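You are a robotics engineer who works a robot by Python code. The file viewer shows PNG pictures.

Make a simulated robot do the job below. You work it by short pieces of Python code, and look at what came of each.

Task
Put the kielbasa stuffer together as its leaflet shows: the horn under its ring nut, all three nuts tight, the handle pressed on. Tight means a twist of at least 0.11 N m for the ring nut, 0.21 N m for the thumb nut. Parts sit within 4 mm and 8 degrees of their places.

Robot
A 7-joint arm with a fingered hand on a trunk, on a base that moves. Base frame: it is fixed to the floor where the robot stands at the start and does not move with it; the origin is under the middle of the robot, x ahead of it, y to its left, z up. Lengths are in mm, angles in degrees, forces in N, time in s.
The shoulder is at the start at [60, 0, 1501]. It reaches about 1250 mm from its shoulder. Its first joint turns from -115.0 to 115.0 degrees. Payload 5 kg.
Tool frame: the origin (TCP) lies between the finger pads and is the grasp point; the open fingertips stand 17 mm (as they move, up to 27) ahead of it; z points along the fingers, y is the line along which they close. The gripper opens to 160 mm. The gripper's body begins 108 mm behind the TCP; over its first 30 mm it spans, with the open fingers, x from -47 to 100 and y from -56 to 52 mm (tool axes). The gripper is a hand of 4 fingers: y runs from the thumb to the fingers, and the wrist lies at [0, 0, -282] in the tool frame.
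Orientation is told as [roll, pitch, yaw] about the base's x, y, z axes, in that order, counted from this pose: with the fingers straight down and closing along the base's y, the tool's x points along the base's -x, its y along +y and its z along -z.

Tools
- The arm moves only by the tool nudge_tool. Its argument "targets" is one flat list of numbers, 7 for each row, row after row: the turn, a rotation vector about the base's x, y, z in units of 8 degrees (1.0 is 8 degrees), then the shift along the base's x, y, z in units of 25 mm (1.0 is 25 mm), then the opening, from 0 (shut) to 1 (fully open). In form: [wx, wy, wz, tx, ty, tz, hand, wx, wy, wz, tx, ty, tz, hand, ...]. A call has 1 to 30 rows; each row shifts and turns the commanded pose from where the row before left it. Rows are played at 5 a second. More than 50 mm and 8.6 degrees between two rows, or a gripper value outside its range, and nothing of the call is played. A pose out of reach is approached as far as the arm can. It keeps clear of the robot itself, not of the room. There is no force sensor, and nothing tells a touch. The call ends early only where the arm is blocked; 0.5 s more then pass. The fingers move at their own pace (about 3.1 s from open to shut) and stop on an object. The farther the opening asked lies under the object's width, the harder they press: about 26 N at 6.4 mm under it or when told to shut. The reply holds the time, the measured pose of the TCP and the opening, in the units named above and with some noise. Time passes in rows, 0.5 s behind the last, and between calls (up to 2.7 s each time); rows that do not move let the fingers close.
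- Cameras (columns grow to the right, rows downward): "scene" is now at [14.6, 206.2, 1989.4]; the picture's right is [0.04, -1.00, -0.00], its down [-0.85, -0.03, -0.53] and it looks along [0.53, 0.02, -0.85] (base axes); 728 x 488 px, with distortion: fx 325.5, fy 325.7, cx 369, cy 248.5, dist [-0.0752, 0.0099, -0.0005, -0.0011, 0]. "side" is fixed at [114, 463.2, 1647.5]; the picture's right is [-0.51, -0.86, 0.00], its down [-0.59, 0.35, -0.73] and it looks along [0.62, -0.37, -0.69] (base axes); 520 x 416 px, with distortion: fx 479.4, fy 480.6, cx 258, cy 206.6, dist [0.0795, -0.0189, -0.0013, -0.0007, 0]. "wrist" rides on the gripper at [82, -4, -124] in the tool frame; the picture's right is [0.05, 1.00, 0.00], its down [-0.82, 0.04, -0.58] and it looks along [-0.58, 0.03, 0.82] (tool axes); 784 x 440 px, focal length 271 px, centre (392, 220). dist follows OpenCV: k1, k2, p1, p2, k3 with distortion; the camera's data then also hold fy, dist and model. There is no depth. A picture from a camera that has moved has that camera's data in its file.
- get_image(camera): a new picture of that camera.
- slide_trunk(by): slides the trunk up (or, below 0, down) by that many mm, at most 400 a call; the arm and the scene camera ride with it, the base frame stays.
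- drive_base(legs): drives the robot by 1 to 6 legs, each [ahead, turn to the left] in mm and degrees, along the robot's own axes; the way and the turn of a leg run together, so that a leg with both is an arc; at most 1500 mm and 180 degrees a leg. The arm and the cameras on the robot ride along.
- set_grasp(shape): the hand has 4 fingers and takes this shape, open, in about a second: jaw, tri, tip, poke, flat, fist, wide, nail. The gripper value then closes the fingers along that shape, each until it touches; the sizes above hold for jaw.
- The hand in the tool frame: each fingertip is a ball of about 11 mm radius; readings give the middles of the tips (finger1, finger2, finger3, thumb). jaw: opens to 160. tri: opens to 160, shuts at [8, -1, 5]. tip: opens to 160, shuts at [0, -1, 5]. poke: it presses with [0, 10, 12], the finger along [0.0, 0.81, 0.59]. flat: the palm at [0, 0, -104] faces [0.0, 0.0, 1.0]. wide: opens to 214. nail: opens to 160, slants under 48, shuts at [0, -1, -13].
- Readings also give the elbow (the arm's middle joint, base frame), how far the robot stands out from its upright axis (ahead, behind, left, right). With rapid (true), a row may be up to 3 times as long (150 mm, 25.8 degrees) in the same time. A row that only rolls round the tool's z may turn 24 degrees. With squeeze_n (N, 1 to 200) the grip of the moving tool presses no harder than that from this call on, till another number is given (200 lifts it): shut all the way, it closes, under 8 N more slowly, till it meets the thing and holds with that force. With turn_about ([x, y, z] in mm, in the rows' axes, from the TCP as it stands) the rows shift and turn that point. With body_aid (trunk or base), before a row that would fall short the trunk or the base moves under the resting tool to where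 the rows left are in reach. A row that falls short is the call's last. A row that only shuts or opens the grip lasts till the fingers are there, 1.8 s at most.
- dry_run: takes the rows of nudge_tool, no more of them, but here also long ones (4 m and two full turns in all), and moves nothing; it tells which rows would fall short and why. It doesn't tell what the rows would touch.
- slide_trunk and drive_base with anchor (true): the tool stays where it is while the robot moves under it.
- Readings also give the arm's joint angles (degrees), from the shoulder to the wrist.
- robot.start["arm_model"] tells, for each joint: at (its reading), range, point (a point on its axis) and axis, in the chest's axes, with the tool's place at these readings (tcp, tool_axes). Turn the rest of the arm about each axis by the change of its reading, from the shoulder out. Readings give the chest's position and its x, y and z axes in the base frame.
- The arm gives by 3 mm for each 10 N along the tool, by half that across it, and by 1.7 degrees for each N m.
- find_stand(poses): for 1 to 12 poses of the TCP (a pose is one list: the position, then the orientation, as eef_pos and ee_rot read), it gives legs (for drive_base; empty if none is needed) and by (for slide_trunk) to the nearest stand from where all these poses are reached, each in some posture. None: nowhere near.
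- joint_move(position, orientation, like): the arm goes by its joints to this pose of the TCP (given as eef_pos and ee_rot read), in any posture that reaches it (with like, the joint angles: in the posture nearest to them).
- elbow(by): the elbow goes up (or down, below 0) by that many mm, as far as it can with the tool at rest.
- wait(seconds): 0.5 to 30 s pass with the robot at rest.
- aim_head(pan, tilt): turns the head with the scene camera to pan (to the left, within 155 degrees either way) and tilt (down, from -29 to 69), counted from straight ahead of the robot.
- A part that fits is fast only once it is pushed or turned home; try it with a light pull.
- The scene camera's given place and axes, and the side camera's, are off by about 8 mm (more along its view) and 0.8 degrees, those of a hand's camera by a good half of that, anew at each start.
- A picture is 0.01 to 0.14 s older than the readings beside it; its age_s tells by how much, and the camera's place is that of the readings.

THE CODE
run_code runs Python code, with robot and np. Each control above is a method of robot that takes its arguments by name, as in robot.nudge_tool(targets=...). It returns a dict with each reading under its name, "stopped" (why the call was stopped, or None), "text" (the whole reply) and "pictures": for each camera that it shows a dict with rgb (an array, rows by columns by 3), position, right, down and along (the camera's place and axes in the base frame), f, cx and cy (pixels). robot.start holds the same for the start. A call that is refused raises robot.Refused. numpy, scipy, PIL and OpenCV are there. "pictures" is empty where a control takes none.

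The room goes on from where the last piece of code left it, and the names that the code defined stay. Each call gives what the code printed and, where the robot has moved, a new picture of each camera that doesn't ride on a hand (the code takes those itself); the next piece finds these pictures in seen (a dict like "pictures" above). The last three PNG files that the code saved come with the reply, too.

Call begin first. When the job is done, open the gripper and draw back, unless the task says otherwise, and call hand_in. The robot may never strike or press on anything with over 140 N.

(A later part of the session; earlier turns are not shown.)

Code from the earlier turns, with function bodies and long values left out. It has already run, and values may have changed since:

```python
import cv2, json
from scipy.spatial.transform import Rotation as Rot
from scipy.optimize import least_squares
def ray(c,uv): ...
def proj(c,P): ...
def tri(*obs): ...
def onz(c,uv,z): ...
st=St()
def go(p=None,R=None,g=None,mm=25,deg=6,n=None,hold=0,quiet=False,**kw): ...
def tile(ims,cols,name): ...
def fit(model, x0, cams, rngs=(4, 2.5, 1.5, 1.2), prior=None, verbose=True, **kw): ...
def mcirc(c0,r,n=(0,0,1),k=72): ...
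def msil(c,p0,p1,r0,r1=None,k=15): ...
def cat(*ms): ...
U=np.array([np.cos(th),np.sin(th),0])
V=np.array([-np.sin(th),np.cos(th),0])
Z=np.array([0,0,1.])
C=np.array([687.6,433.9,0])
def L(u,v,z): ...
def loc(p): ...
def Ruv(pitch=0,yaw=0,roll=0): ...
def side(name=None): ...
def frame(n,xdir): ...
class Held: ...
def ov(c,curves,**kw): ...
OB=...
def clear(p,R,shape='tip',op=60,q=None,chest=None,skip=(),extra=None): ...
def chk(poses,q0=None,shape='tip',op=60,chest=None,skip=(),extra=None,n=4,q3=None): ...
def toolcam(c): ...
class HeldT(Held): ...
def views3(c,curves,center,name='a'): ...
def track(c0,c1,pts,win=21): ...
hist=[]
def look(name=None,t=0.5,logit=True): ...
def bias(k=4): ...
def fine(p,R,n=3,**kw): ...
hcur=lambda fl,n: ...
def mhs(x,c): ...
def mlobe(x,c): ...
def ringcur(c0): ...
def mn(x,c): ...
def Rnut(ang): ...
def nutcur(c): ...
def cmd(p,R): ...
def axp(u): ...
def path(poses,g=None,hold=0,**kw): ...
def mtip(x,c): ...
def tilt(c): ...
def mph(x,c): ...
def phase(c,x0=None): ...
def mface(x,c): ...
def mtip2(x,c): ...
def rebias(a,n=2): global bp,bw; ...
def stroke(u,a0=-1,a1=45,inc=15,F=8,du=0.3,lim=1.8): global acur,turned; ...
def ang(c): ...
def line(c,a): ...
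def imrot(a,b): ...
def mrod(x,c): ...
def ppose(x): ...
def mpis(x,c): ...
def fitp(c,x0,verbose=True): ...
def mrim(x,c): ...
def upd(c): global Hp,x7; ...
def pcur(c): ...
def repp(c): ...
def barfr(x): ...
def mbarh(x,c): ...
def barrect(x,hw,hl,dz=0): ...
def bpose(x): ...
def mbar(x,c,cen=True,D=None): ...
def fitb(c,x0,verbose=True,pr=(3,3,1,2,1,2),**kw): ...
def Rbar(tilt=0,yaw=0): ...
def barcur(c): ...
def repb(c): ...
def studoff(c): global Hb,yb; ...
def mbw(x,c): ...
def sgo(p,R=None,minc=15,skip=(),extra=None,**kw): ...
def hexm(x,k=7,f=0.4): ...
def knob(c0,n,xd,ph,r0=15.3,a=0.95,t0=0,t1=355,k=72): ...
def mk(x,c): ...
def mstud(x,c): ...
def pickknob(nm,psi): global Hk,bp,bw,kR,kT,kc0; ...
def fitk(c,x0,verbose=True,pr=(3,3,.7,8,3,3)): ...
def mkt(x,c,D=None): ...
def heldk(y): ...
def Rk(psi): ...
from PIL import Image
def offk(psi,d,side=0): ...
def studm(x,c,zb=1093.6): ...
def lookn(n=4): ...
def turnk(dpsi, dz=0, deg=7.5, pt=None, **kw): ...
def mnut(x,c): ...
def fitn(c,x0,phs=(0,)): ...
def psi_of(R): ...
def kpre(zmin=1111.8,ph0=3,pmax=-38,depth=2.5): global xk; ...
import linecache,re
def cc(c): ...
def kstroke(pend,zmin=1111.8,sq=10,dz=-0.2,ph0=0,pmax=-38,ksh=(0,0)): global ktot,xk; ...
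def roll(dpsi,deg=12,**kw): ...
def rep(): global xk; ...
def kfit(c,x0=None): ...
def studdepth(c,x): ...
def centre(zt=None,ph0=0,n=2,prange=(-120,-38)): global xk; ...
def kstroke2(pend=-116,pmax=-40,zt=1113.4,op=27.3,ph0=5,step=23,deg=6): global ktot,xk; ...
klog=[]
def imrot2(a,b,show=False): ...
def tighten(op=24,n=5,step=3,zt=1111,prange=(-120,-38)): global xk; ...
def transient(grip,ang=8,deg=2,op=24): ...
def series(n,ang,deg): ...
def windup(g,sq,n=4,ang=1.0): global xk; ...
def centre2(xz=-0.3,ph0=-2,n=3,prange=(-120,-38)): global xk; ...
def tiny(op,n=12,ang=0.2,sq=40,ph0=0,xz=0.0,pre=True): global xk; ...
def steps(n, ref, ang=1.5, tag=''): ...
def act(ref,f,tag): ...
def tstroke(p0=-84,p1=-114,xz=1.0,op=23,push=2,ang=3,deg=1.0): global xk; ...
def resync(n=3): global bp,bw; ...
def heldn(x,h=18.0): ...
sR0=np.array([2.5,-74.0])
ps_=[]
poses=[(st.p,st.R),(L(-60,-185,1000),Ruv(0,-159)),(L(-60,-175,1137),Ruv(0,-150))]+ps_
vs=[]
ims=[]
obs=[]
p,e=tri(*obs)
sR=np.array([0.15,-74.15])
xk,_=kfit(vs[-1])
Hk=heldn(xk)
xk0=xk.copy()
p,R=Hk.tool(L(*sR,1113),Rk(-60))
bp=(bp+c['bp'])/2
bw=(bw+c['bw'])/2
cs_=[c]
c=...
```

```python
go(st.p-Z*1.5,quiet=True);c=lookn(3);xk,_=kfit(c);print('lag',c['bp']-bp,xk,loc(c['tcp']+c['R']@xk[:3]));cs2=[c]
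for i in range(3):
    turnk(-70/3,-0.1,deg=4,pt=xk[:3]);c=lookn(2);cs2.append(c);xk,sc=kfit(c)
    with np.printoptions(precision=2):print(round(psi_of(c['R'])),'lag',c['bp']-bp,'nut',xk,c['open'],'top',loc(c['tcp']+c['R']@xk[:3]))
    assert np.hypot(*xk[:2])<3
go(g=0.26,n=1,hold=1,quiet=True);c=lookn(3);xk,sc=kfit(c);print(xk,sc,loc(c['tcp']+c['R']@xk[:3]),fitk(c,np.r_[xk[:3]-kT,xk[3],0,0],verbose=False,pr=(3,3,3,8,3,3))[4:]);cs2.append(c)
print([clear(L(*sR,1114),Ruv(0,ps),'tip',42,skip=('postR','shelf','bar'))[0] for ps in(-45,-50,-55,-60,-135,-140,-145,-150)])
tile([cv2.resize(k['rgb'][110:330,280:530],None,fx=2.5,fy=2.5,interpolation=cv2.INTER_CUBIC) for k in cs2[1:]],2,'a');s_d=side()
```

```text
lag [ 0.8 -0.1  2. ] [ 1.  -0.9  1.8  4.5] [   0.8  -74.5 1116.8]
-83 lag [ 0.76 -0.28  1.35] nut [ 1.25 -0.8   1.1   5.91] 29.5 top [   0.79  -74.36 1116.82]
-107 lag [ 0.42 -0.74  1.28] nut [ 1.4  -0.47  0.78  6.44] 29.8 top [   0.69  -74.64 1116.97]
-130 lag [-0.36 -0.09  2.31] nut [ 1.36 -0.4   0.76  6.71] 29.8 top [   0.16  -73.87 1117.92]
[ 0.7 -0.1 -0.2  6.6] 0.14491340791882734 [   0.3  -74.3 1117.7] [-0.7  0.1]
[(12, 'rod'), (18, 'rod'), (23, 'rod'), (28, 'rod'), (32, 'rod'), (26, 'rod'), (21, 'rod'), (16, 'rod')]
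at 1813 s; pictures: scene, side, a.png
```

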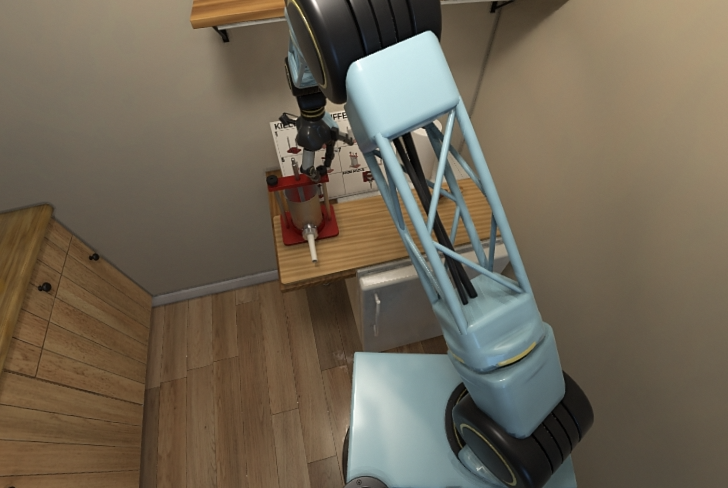

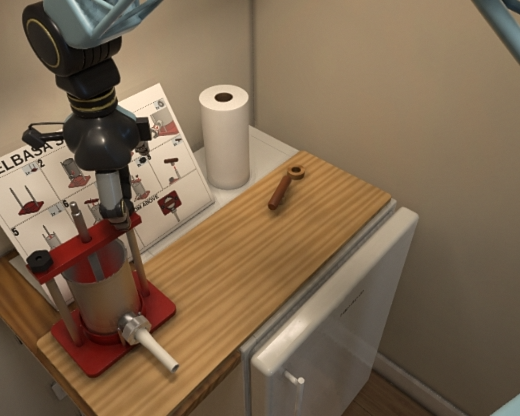

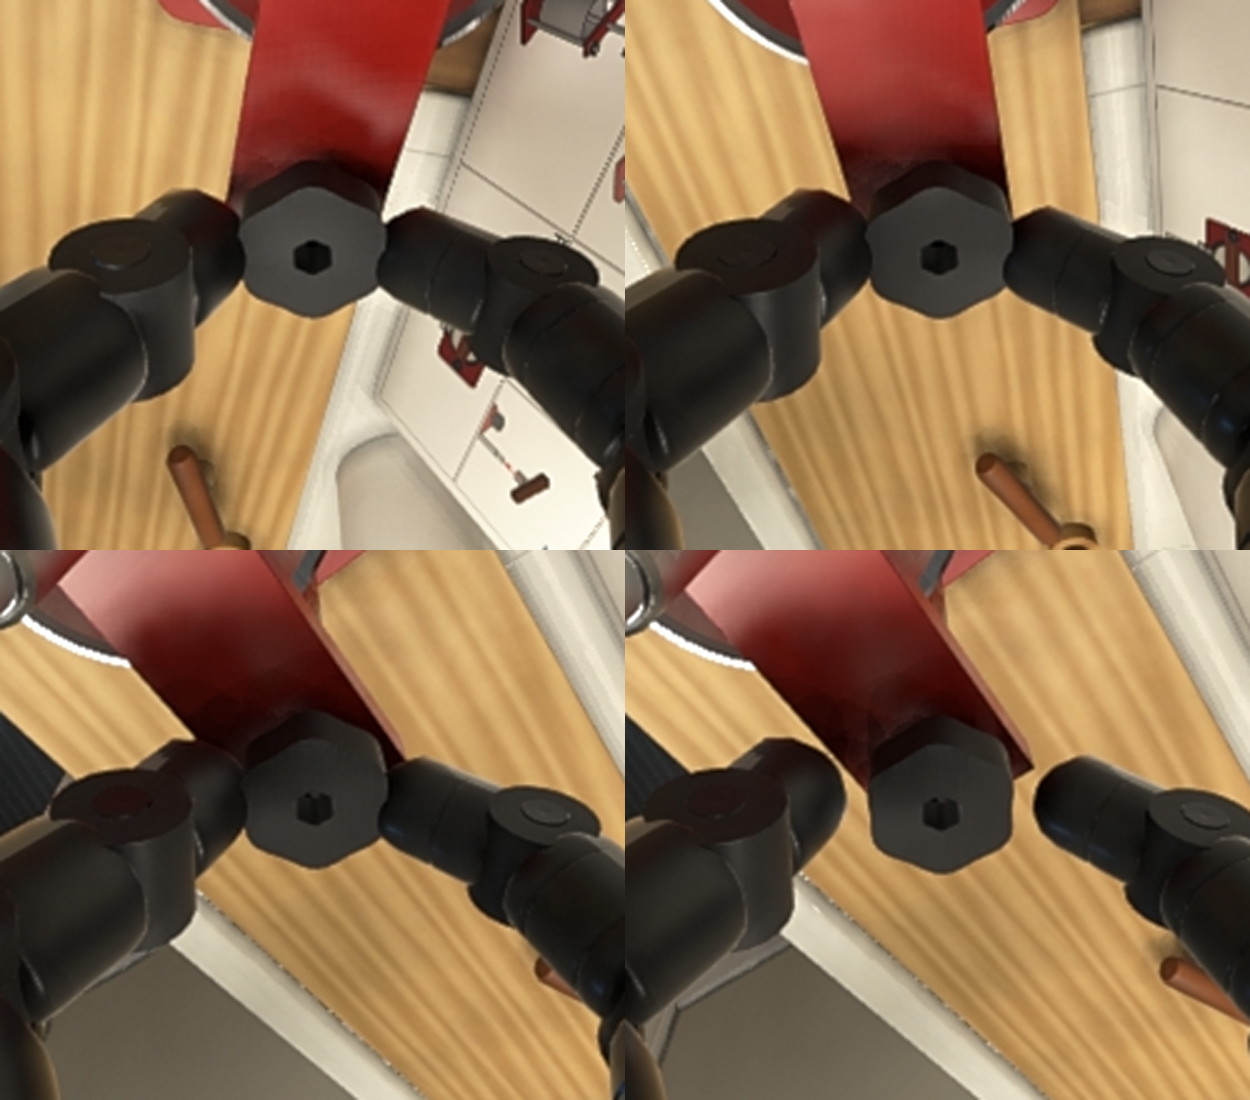

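```python
ktot=68;tops=[]
def kstroke3(p0=-58,p1=-138,op=26.3,step=27,deg=4.5,zseat=1114.0):
    global xk,ktot
    c=look();d=p0-psi_of(c['R']);roll(d,12);xk[3]=(xk[3]-d+25)%60-25
    c=lookn(2);xk,sc=kfit(c);assert sc<0.33,(sc,xk);x0=xk.copy();top=c['tcp']+c['R']@xk[:3];tops.append(top[2]);dep=studdepth(c,xk)
    xz=float(np.clip(zseat-np.mean(tops[-3:]),-0.5,2.0));off=c['R']@(xk[:3]-[0,0,xz]);assert np.linalg.norm(off)<6,off
    tl=np.cross(c['R'][:,2],-Z);tl=tl*0.5 if np.linalg.norm(tl)>0.008 else tl*0
    go(st.p+off*0.75,Rot.from_rotvec(tl).as_matrix()@st.R,quiet=True,mm=5);xk=np.r_[0,0,xz,xk[3]]
    go(g=op/160,n=1,hold=1,quiet=True,squeeze_n=200);lags=[];adv=0;ok=True;n=int(round((p0-p1)/step));a=(p1-p0)/n
    for i in range(n):
        roll(a,deg);c2=look();x2,sc=kfit(c2);l=(x2[3]-xk[3]+15)%60-15;lags.append(round(l));adv+=-a-l;xk=x2
        if sc>0.33 or np.hypot(*x2[:2])>2.6 or l>17: ok=False;break
    go(g=0.26,n=1,hold=1,quiet=True);ktot+=adv;klog.append((c,c2))
    with np.printoptions(precision=1):print('top',loc(top),'dep %.1f'%dep,'x',x0[:3],'end',xk,'op',c2['open'],'lags',lags,'adv %.0f tot %.0f'%(adv,ktot),ok)
    return ok,adv
klog=[]
for i in range(9):
    ok,adv=kstroke3()
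    if not ok: break
tile([np.array(ov(toolcam(k[0]),[],crop=(345,160,465,260),scale=2.5)) for k in klog],5,'a')
s_c=side();print(track(s_d,s_c,np.array([[92.,376],[174,310],[178,368],[42,286]]),11).round(2),st.last['joint angles'])
```

```text
top [   1.9  -74.2 1116. ] dep 10.4 x [0.  0.1 0.1] end [ 0.   0.2 -0.7 -2.6] op 28.0 lags [1, 2, 0] adv 77 tot 145 True
top [   1.6  -74.4 1115.7] dep 10.5 x [-0.1  0.5 -0.1] end [ 0.2  0.1 -0.8 34.7] op 27.7 lags [-1, -1, 0] adv 82 tot 227 True
top [   1.   -73.9 1115.6] dep 10.5 x [ 0.6 -0.1 -0.2] end [-0.   0.3 -0.9 18.9] op 27.8 lags [1, 1, 1] adv 78 tot 305 True
top [   1.1  -73.6 1115.3] dep 10.5 x [0.  0.5 0. ] end [-0.3  0.3 -0.6 10. ] op 26.3 lags [2, 7, 2] adv 69 tot 373 True
top [   1.2  -73.8 1114.7] dep 7.7 x [-0.1 -0.1 -0.1] end [  0.    0.2  -0.8 -11.6] op 27.7 lags [0, -1, 0] adv 81 tot 454 True
top [   0.4  -74.1 1114.5] dep 10.5 x [ 0.1  0.3 -0.5] end [ 0.4  0.2 -0.7 30.5] op 28.4 lags [1, 0, 0] adv 79 tot 533 True
top [   1.1  -74.6 1115.3] dep 7.0 x [ 0.   0.2 -0. ] end [-0.5  0.5 -0.3 24.5] op 27.0 lags [8, 5, 1] adv 66 tot 599 True
top [   1.2  -74.3 1115.3] dep 6.8 x [ 0.2 -0.2  0.1] end [-0.3  0.1 -0.8  3.8] op 27.0 lags [-2, 0, 0] adv 81 tot 680 True
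top [   1.3  -74.7 1114.5] dep 6.5 x [-1.1  0.1  0.4] end [ -0.3  -0.2  -1.  -15.2] op 27.7 lags [1, 0, 1] adv 79 tot 759 True
[[-0.1 -0. ]
 [ 0.  -0.1]
 [ 0.  -0.1]
 [-0.   0. ]] [-40.4, 41.9, -16.8, 88.1, 14.3, 52.0, 49.6]
at 1934 s; pictures: scene, side, a.png
```

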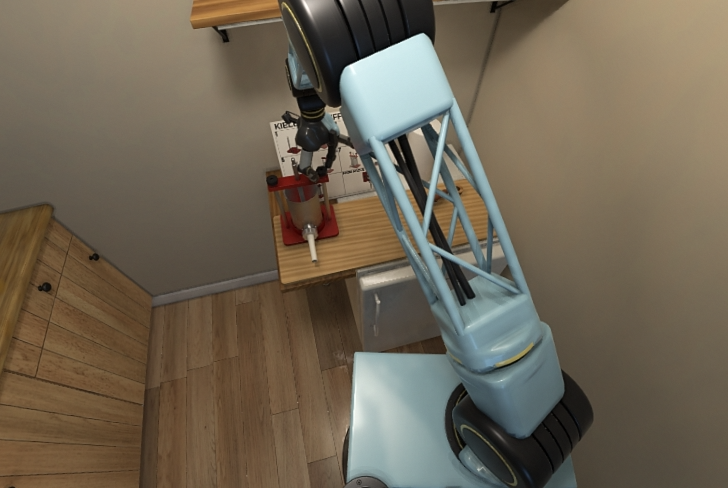

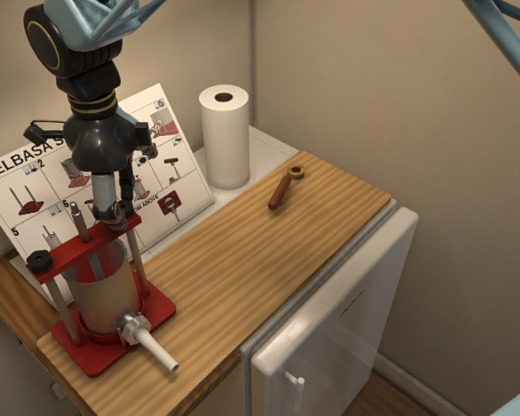

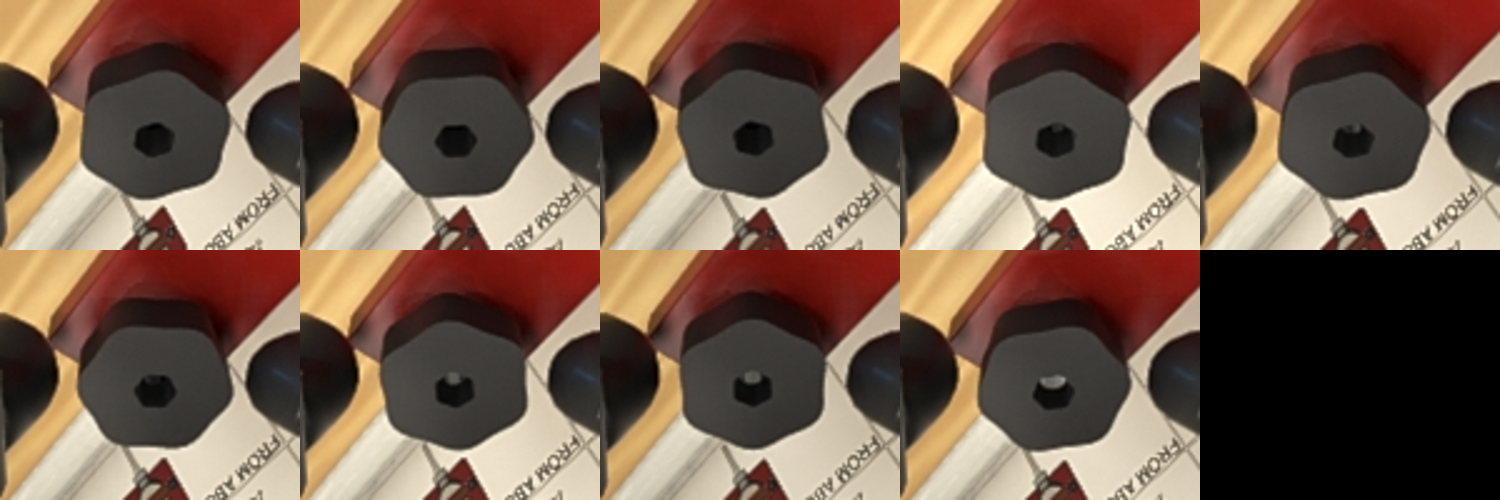

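```python
klog=[]
for i in range(12):
    ok,adv=kstroke3(step=20)
    if not ok or adv<40: break
tile([np.array(ov(toolcam(k[0]),[],crop=(345,160,465,260),scale=2.5)) for k in klog],5,'a')
s_c=side();print(track(s_d,s_c,np.array([[92.,376],[174,310],[178,368],[42,286]]),11).round(2),st.last['joint angles'])
```

```text
top [   2.2  -74.2 1114.5] dep 6.1 x [ 0.2  0.2 -1.2] end [  0.   -0.3  -0.8 -22.6] op 26.9 lags [2, 6, 2, 2] adv 68 tot 827 True
top [   1.1  -73.9 1114.6] dep 5.9 x [ 1.2 -0.4  0.4] end [-0.7  0.9 -0.  18.7] op 26.6 lags [-1, 0, 0, 1] adv 80 tot 907 True
top [   1.   -74.5 1114.6] dep 5.7 x [-1.1  0.1 -0.9] end [ 0.3 -0.  -0.5  0.6] op 28.4 lags [1, 0, 0, 0] adv 78 tot 985 True
top [   1.3  -74.  1113.5] dep 5.5 x [0.4 0.  0.1] end [-0.3 -0.3 -0.1  0.3] op 27.1 lags [9, 7, 4, 0] adv 60 tot 1045 True
top [   0.6  -73.4 1113.7] dep 4.7 x [ 0.1  0.3 -0.5] end [  0.2  -0.    0.1 -20.8] op 27.8 lags [0, 0, 0, 0] adv 81 tot 1126 True
top [   2.2  -73.6 1112.5] dep 5.0 x [-0.5 -0.5  0.9] end [ -0.4   0.2   0.2 -15.8] op 28.8 lags [8, 13, 2, 1] adv 56 tot 1182 True
top [   1.2  -74.2 1113.3] dep 4.5 x [0.4 0.  1.2] end [-0.4  0.1  0.5 25.3] op 27.8 lags [0, 0, -1, 1] adv 80 tot 1262 True
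top [   1.7  -74.3 1113.5] dep 4.6 x [-0.1  0.6 -0.2] end [-1.  -0.4  1.7 26.1] op 26.0 lags [10, 8, 0, 2] adv 59 tot 1321 True
top [   0.8  -73.9 1112.2] dep 3.6 x [-0.1 -0.8  1.7] end [0.1 0.7 1.3 3.9] op 25.5 lags [1, 0, -3, 0] adv 82 tot 1404 True
top [   2.1  -74.3 1112.2] dep 3.6 x [-0.2  0.3  1.9] end [ 0.1  0.   1.2 16.8] op 27.8 lags [5, 1, 15, 11] adv 47 tot 1451 True
top [   1.6  -74.8 1112.1] dep 3.9 x [ 0.3 -0.5  0.8] end [-0.7  0.1  2.1 24.5] op 27.1 lags [2, 6, 19] adv 33 tot 1484 False
[[-0.1  0.1]
 [-0.2  0.1]
 [-0.1  0. ]
 [-0.1  0.1]] [-36.7, 41.5, -11.6, 87.5, 10.4, 52.6, 33.0]
at 2098 s; pictures: scene, side, a.png
```

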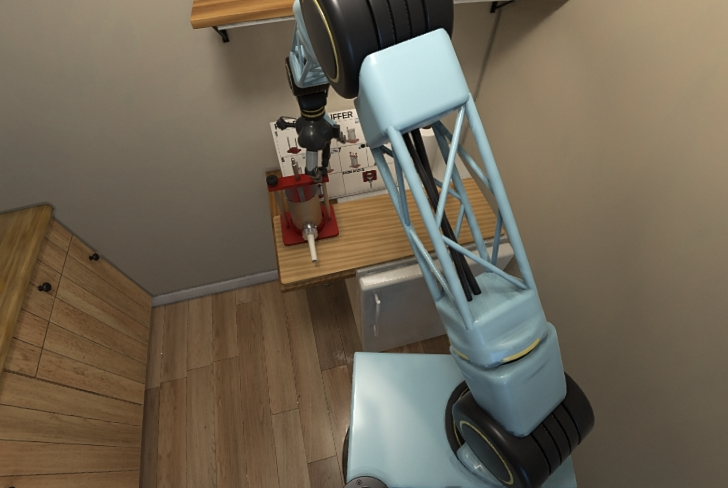

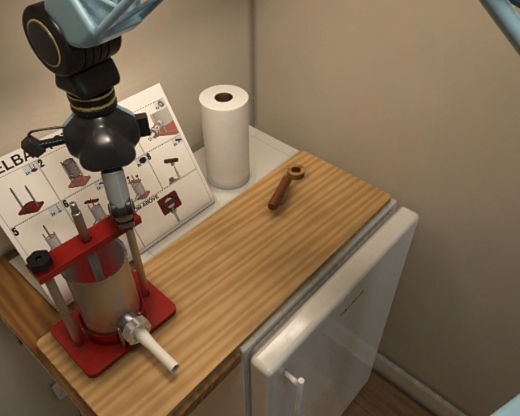

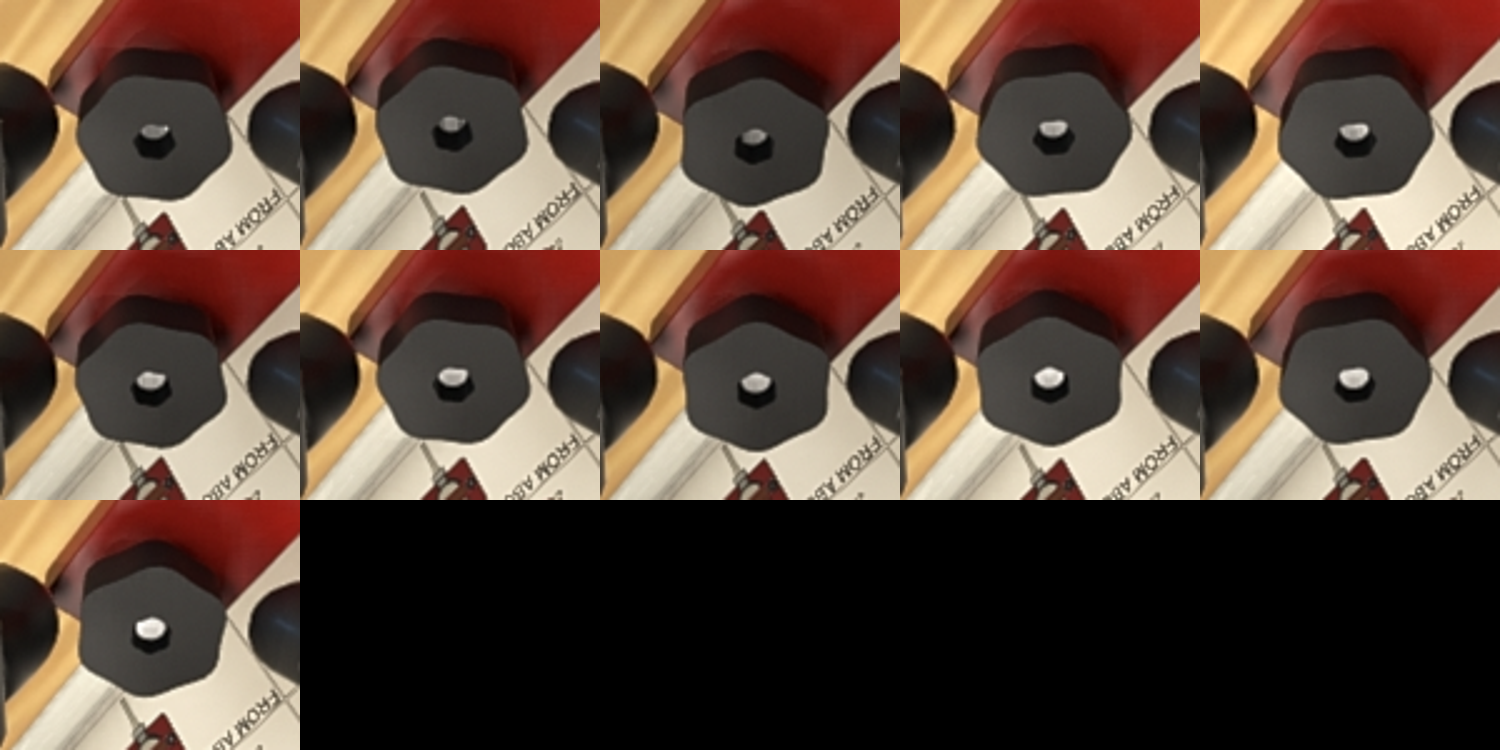

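```python
def imrot2(a,b,show=False):
    ga=cv2.cvtColor(a['rgb'],cv2.COLOR_RGB2GRAY);m=np.zeros_like(ga);m[5:140,5:-5]=255;m[140:185,5:300]=255;m[140:185,470:570]=255;m[185:430,5:170]=255;m[275:435,335:500]=255
    pts=cv2.goodFeaturesToTrack(ga,500,0.004,7,mask=m).reshape(-1,2);d=track(a,b,pts,21)
    da=np.array([ray(a,p)[1] for p in pts]);db=np.array([ray(a,p)[1] for p in pts+d]);o_=a['position'];dz=np.minimum(da[:,2],-0.05)
    ol=np.r_[(o_-C)@U,(o_-C)@V,o_[2]];dl=np.c_[da@U,da@V,da[:,2]]
    tb=(867-o_[2])/dz;Xb=ol+dl*tb[:,None];onb=(Xb[:,0]>-200)&(Xb[:,0]<330)&(Xb[:,1]>-660)&(Xb[:,1]<135)
    dist=np.where(onb,tb,np.minimum(-o_[2]/dz,1500))
    nl=np.array([-0.79,0,0.61]);den=dl@nl;tl=((np.array([95,0,866.])-ol)@nl)/np.where(np.abs(den)<1e-3,1e-3,den);Xl=ol+dl*tl[:,None]
    onl=(tl>0)&(Xl[:,2]>866)&(Xl[:,2]<1125)&(Xl[:,1]>-380)&(Xl[:,1]<60);dist=np.where(onl,tl,dist)
    S=ol+dl[:,None,:]*(dist[:,None]*np.linspace(0.1,1,40))[:,:,None]
    stf=((np.abs(S[...,0])<85)&(np.abs(S[...,1])<105)&(S[...,2]<1100)&(S[...,2]>860)&((np.abs(S[...,0])<60)|(S[...,2]<890))|(np.hypot(S[...,0],S[...,1])<25)&(S[...,2]<1185)|(S[...,0]>-230)&(S[...,0]<0)&(np.abs(S[...,1])<35)&(S[...,2]<950)&(S[...,2]>880)).any(1)
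    X=o_+da*dist[:,None];k=~stf&(da[:,2]<-0.2);X=X[k];db=db[k]
    def f(x):
        Y=Rot.from_rotvec(x[:3],degrees=True).inv().apply(X-(o_+x[3:]));return ((Y/np.linalg.norm(Y,axis=1,keepdims=True)-db)*271).ravel()
    s=least_squares(f,np.zeros(6),loss='cauchy',f_scale=0.1)
    return np.round([s.x[:3]@U,s.x[:3]@V,s.x[2]],3).tolist(),s.x[3:].round(2).tolist(),len(X),round(float(np.median(np.abs(s.fun))),3)
c=look();d=-76-psi_of(c['R']);roll(d,12);xk[3]=(xk[3]-d+25)%60-25
for k in range(5):
    adv,sb=tstroke(p0=-80,p1=-104,xz=1.8,op=19,push=1.5,ang=3,deg=1.0)
    if sb>0.55: break
s_c=side();print(track(s_d,s_c,np.array([[92.,376],[174,310],[178,368],[42,286]]),11).round(2),imrot2(hist[-2],hist[-1]))
Image.fromarray(hist[-2]['rgb']).save('w.png')
```

```text
start [  0.3   0.3   1.9 -12.6] slip [-0.1 -0.  -0.1  0.1  0.2  0.4  0.5  0.7] end [  0.6  -0.2   0.1 -12. ] 26.4 advance 22.8 spring-back [0.034, -0.009, -0.417] [1.67, 0.32, 1.29] dep 3.3
start [ 0.1  0.4  2.3 24.5] slip [3.4 6.  8.6] end [ 0.5  0.3  0.8 33.1] 28.6 advance 0.5 spring-back [-0.017, 0.037, -0.324] [0.73, -0.29, 1.13] dep 2.9
start [-0.1 -0.4  2.1 25.1] slip [ 2.6  5.3  7.1  9.5 10.3 10.6 10.8 11.3] end [ -0.2  -0.1   0.8 -23.7] 26.1 advance 11.0 spring-back [0.02, 0.005, -0.637] [1.25, -0.07, 1.99] dep 3.6
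[[-0.1  0. ]
 [-0.2  0.1]
 [-0.  -0.1]
 [-0.2 -0. ]] ([0.02, 0.005, -0.637], [1.25, -0.07, 1.99], 374, 0.045)
at 2163 s; pictures: scene, side, w.png
```

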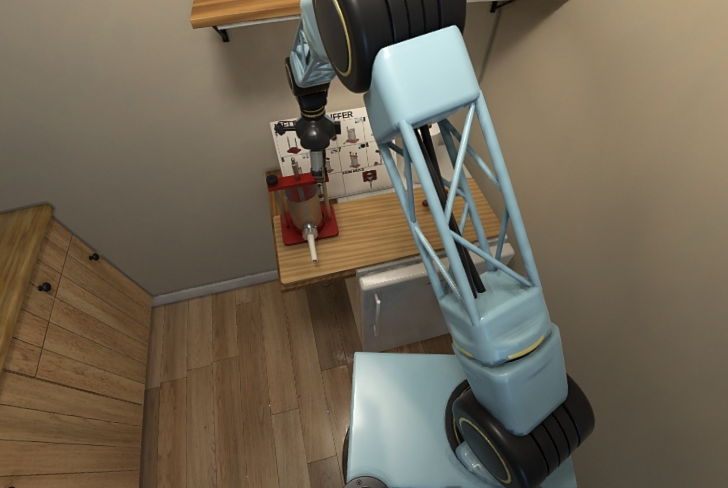

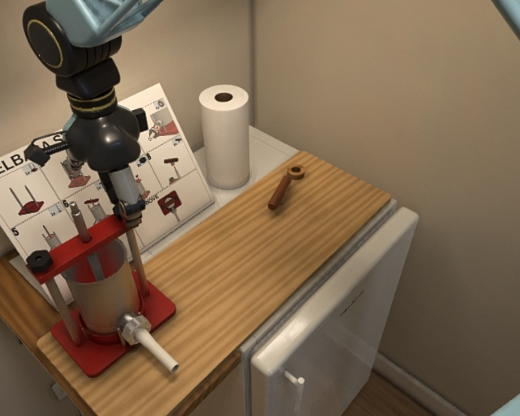

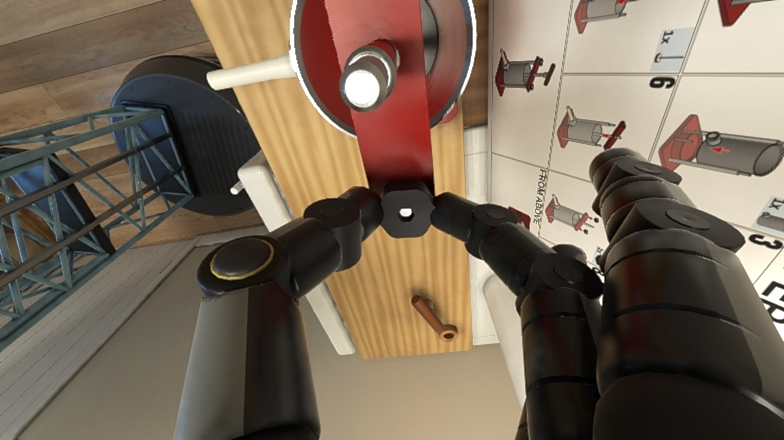

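```python
go(st.p+Z*24,mm=8,quiet=True);c=resync(2);print(loc(c['tcp']),psi_of(c['R']))
idx=[i for i,h in enumerate(hist) if abs(h['R'][2,2])<0.5 and h['tcp'][2]<960 and abs((h['tcp']-C)@V)<20 and (h['tcp']-C)@U>-130]
print(len(hist),idx[0],idx[-1],len(idx))
for i in idx[-26:]:
    h=hist[i];a=hist[i-1];R=h['R'];rl=np.degrees(np.arctan2(R[:,0]@V,R[2,0]))
    with np.printoptions(precision=2):print(i,loc(h['tcp']),'roll %.1f'%rl,h['open'],'cmd step %.1f'%np.degrees(Rot.from_matrix(h['cmd'][1]@a['cmd'][1].T).as_rotvec()@U),'bw.U %.2f'%(h['bw']@U),'img',np.array(imrot(a,h)[:3]))
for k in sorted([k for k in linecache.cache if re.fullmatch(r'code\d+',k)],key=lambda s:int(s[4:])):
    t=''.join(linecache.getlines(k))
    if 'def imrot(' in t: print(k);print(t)
```

```text
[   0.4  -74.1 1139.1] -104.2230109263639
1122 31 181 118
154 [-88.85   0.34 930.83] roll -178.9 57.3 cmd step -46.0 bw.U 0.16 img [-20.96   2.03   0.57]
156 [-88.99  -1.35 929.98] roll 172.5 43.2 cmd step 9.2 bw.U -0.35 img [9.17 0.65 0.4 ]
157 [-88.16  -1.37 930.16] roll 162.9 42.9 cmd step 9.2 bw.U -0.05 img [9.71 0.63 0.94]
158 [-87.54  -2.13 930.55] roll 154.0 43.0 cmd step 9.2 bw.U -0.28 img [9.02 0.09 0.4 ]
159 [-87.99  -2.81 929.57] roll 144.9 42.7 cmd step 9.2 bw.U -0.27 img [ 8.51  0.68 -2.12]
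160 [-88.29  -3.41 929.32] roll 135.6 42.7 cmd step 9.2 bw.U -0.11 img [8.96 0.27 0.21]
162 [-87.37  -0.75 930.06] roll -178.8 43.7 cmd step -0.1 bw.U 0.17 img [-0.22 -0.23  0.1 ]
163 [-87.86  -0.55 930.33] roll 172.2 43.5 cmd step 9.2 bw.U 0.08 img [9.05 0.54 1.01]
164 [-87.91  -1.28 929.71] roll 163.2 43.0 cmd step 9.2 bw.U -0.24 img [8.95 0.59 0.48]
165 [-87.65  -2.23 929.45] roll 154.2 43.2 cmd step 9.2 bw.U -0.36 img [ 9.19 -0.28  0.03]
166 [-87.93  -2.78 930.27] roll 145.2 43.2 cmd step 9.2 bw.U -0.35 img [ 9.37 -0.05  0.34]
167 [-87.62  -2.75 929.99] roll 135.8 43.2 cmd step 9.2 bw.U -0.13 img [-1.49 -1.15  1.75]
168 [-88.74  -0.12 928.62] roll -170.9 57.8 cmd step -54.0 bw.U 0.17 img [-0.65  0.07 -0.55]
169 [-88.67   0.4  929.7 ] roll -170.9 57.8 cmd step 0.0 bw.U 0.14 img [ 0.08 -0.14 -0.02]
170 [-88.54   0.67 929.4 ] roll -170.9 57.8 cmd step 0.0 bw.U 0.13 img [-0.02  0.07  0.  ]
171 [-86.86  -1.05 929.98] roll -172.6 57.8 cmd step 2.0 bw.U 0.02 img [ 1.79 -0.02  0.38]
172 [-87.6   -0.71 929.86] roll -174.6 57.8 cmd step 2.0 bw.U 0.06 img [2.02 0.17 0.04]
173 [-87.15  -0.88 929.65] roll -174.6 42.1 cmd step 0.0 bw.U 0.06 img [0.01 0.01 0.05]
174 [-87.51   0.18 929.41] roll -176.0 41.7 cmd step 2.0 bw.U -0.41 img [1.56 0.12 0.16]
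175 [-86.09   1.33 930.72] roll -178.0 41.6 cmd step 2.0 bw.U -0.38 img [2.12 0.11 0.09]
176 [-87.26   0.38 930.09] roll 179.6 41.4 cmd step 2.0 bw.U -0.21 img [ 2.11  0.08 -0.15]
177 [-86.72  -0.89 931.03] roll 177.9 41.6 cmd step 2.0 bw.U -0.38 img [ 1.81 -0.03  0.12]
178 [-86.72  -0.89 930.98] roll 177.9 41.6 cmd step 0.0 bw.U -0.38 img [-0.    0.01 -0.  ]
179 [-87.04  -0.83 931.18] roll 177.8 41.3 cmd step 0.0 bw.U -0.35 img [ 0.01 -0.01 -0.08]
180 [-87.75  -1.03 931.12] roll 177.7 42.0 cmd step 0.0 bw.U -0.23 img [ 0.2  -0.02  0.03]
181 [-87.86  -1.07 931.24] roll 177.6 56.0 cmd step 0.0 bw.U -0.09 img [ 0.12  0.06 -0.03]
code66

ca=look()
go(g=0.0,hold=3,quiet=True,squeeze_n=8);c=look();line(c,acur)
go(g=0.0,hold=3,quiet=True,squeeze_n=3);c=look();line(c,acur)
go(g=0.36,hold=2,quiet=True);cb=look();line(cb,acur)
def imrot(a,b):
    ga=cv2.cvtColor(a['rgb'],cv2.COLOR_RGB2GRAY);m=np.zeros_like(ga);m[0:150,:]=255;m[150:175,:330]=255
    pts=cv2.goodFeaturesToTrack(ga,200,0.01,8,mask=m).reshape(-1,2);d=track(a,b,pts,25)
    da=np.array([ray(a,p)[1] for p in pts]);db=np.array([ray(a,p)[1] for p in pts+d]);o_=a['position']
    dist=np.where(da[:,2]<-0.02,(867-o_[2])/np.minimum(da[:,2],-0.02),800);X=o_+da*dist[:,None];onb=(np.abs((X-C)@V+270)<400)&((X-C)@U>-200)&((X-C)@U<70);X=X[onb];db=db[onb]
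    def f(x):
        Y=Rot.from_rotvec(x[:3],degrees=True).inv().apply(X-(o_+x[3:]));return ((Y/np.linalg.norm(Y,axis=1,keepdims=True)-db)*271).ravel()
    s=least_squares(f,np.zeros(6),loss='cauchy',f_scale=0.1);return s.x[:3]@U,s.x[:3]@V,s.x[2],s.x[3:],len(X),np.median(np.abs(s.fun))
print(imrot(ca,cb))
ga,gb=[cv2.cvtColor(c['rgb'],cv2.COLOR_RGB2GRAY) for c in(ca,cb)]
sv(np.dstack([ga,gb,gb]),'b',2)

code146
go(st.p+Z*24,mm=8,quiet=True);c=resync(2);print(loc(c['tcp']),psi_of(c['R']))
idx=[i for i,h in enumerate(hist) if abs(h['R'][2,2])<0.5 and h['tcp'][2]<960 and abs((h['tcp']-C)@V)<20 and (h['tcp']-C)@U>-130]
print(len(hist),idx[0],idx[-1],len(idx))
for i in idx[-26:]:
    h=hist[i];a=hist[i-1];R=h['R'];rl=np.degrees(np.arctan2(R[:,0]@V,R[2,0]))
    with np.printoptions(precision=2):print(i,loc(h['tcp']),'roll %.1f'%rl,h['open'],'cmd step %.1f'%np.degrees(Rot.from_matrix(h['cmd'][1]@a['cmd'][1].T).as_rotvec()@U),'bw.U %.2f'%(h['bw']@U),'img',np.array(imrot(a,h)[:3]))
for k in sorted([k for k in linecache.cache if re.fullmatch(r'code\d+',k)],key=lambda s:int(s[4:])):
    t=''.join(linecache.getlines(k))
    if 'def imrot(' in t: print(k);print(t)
at 2165 s; pictures: scene, side
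```

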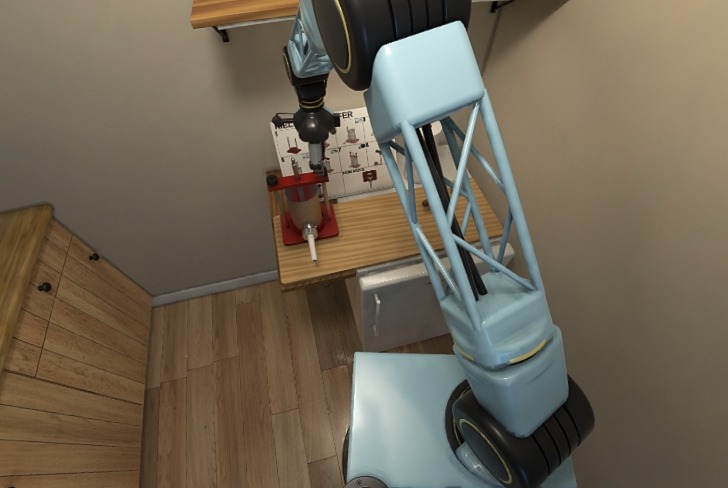

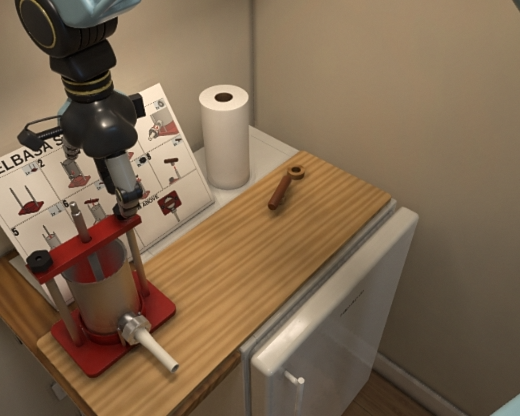

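```python
OB['postR']=((0.5,-74,868),(0.5,-74,1113),17)
poses=[(st.p,st.R),(L(-40,-140,1145),Ruv(0,-100)),(L(-110,-400,1100),Ruv(0,-70))]
chk(poses,op=42,n=10)
for p,R in poses[1:]: sgo(p,R,minc=6,mm=25)
r=robot.set_grasp(shape='jaw');st.last=r;st.g=1.0
hv=[]
views=[(L(-60,-440,1010),Ruv(0,-68)),(L(-25,-470,990),Ruv(0,0)),(L(-50,-440,1000),Ruv(0,50))]
chk([(st.p,st.R)]+views,shape='jaw',op=110,n=8)
go(g=0.68,n=1,hold=1,quiet=True)
for p,R in views[:2]:
    sgo(p,R,minc=12,mm=20);hv.append(lookn(3))
tile([c['rgb'] for c in hv],1,'a')
tile([np.array(ov(c,[],center=L(-12,-458,895),half=(95,75),scale=4)) for c in hv],2,'b')
```

```text
[ -40. -140. 1145.] [-31.  34.  -9.  97.   7.  50.  12.] e 0.0 [(8, 'shelf'), (14, 'postR'), (28, 'bar')]
[-110. -400. 1100.] [ -4.  32.  -3. 107.   2.  41. -37.] e 0.0 [(30, 'shelf'), (50, 'postR'), (60, 'bar')]
[ -37.8 -140.  1145. ] [-31.2, 34.2, -9.1, 96.5, 6.6, 49.7, 12.9] elbow [-421.7 -164.1 1692.3] [(29, 'shelf'), (50, 'postR'), (60, 'bar')]
[-107.4 -401.5 1098. ] [-2.7, 32.6, -1.5, 106.5, 1.6, 40.7, -36.6] elbow [-429.3 -308.3 1700.1] [(91, 'towel'), (113, 'shelf'), (177, 'handle')]
[ -60. -440. 1010.] [ -0.  44.  -1.  98.   1.  38. -40.] e 0.0 [(59, 'towel'), (85, 'handle2'), (87, 'handle')]
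[ -25. -470.  990.] [ 12.  50.  15.  90. -18.  42. -96.] e 0.0 [(58, 'towel'), (83, 'handle2'), (84, 'handle')]
[ -50. -440. 1000.] [  19.   49.   27.   96.  -31.   42. -134.] e 0.0 [(65, 'handle'), (69, 'handle2'), (73, 'handle3')]
[ -57.7 -440.4 1008.9] [-0.7, 44.5, -1.6, 97.6, 2.0, 37.7, -40.7] elbow [-361.8 -339.6 1631. ] [(57, 'towel'), (84, 'handle2'), (86, 'handle')]
[ -23.7 -470.4  987. ] [12.1, 50.8, 15.3, 89.5, -17.9, 42.3, -95.8] elbow [-358.5 -424.9 1585. ] [(62, 'handle'), (65, 'handle2'), (70, 'handle3')]
at 2182 s; pictures: scene, side, a.png, b.png
```

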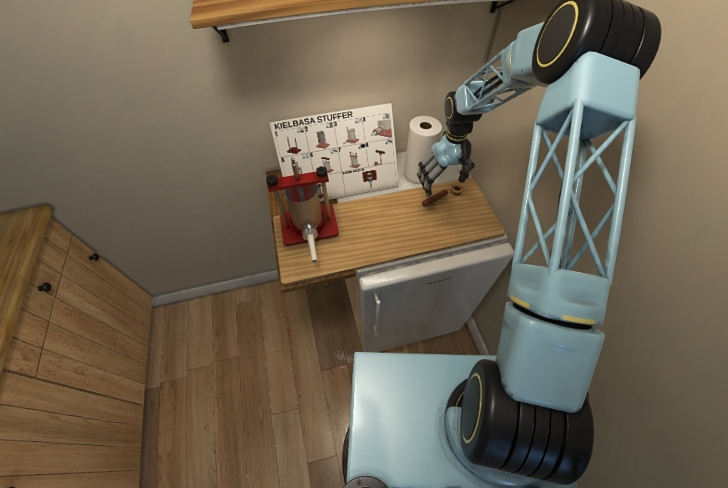

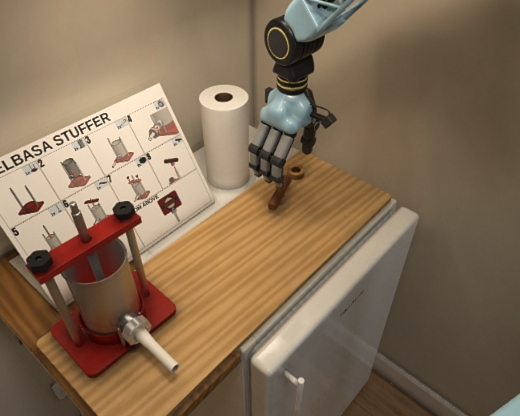

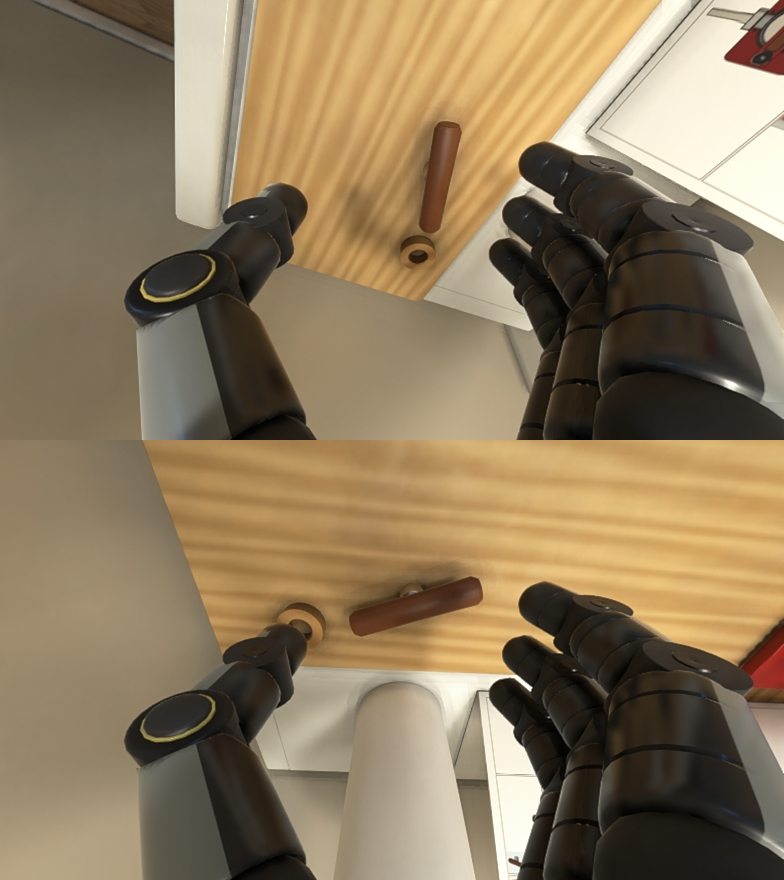

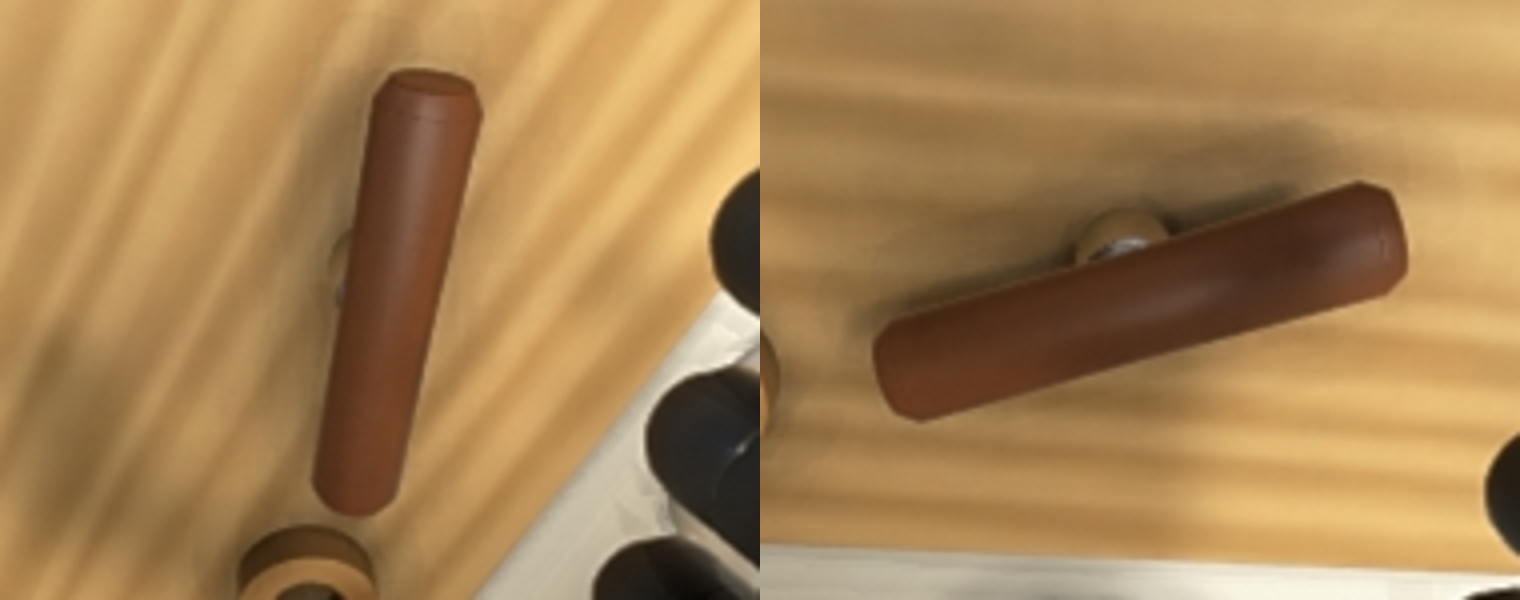

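```python
p,R=L(-125,-500,915),Ruv(12,20)
chk([(st.p,st.R),(L(-110,-490,990),Ruv(5,10)),(p,R)],shape='jaw',op=110,n=8)
sgo(L(-110,-490,990),Ruv(5,10),minc=12,mm=20);sgo(p,R,minc=12,mm=15);hv.append(lookn(3))
def hax(x): a=np.radians(x[3]);return -U*np.sin(a)+V*np.cos(a)
def mdow(x,c):
    c0=L(*x[:3]);d=hax(x);h=x[5]
    out=[msil(c,c0-d*(h-5),c0+d*(h-5),x[4],k=24)]
    for s in(-1,1):
        pts,t=mcirc(c0+s*d*h,x[6],n=d,k=36);w=c['position']-(c0+s*d*h);rad=pts-(c0+s*d*h)
        k=np.ones(36,bool) if w@d*s>0 else (rad@w<-0.4*x[6]*np.linalg.norm(w-d*(w@d)))
        out.append((pts[MK[(id(c),s)]] if (id(c),s) in MK else pts[k],t[MK[(id(c),s)]] if (id(c),s) in MK else t[k]));MK.setdefault((id(c),s),k)
    return cat(*out)
MK={}
e1=tri((hv[0],(447,124.5)),(hv[1],(481,149+0)))
xh=np.array([-12,-458,897,22,10,54,7.5])
xh=fit(mdow,xh,hv,rngs=(7,4,2.5,1.5,1),usemask=False,minmag=2.5)
tile([np.array(ov(c,[mdow(xh,c)[0]],center=L(*xh[:3]),half=(95,70),scale=4)) for c in hv],2,'a')
Image.fromarray(np.array(ov(hv[2],[],center=L(xh[0],xh[1],882),half=(45,35),scale=12))).save('b.png')
```

```text
[-110. -490.  990.] [  21.   44.   19.  106.  -21.   29. -106.] e 0.0 [(65, 'handle'), (69, 'handle2'), (73, 'handle3')]
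[-125. -500.  915.] [  28.   51.   21.  109.  -27.   16. -116.] e 0.0 [(24, 'board'), (34, 'fridge'), (66, 'handle')]
[-108.8 -487.9  988.4] [21.2, 44.3, 18.7, 106.1, -21.5, 28.4, -106.1] elbow [-420.3 -453.6 1631.7] [(79, 'handle'), (85, 'handle2'), (100, 'board')]
[-124.  -501.1  913.4] [28.1, 51.3, 21.8, 108.9, -27.2, 16.3, -116.1] elbow [-421.1 -515.9 1583.1] [(23, 'board'), (33, 'fridge'), (65, 'handle')]
fit [ -10.13 -459.42  895.88   20.09   11.52   57.08    0.48] n 190 med 0.21
at 2187 s; pictures: scene, side, a.png, b.png
```

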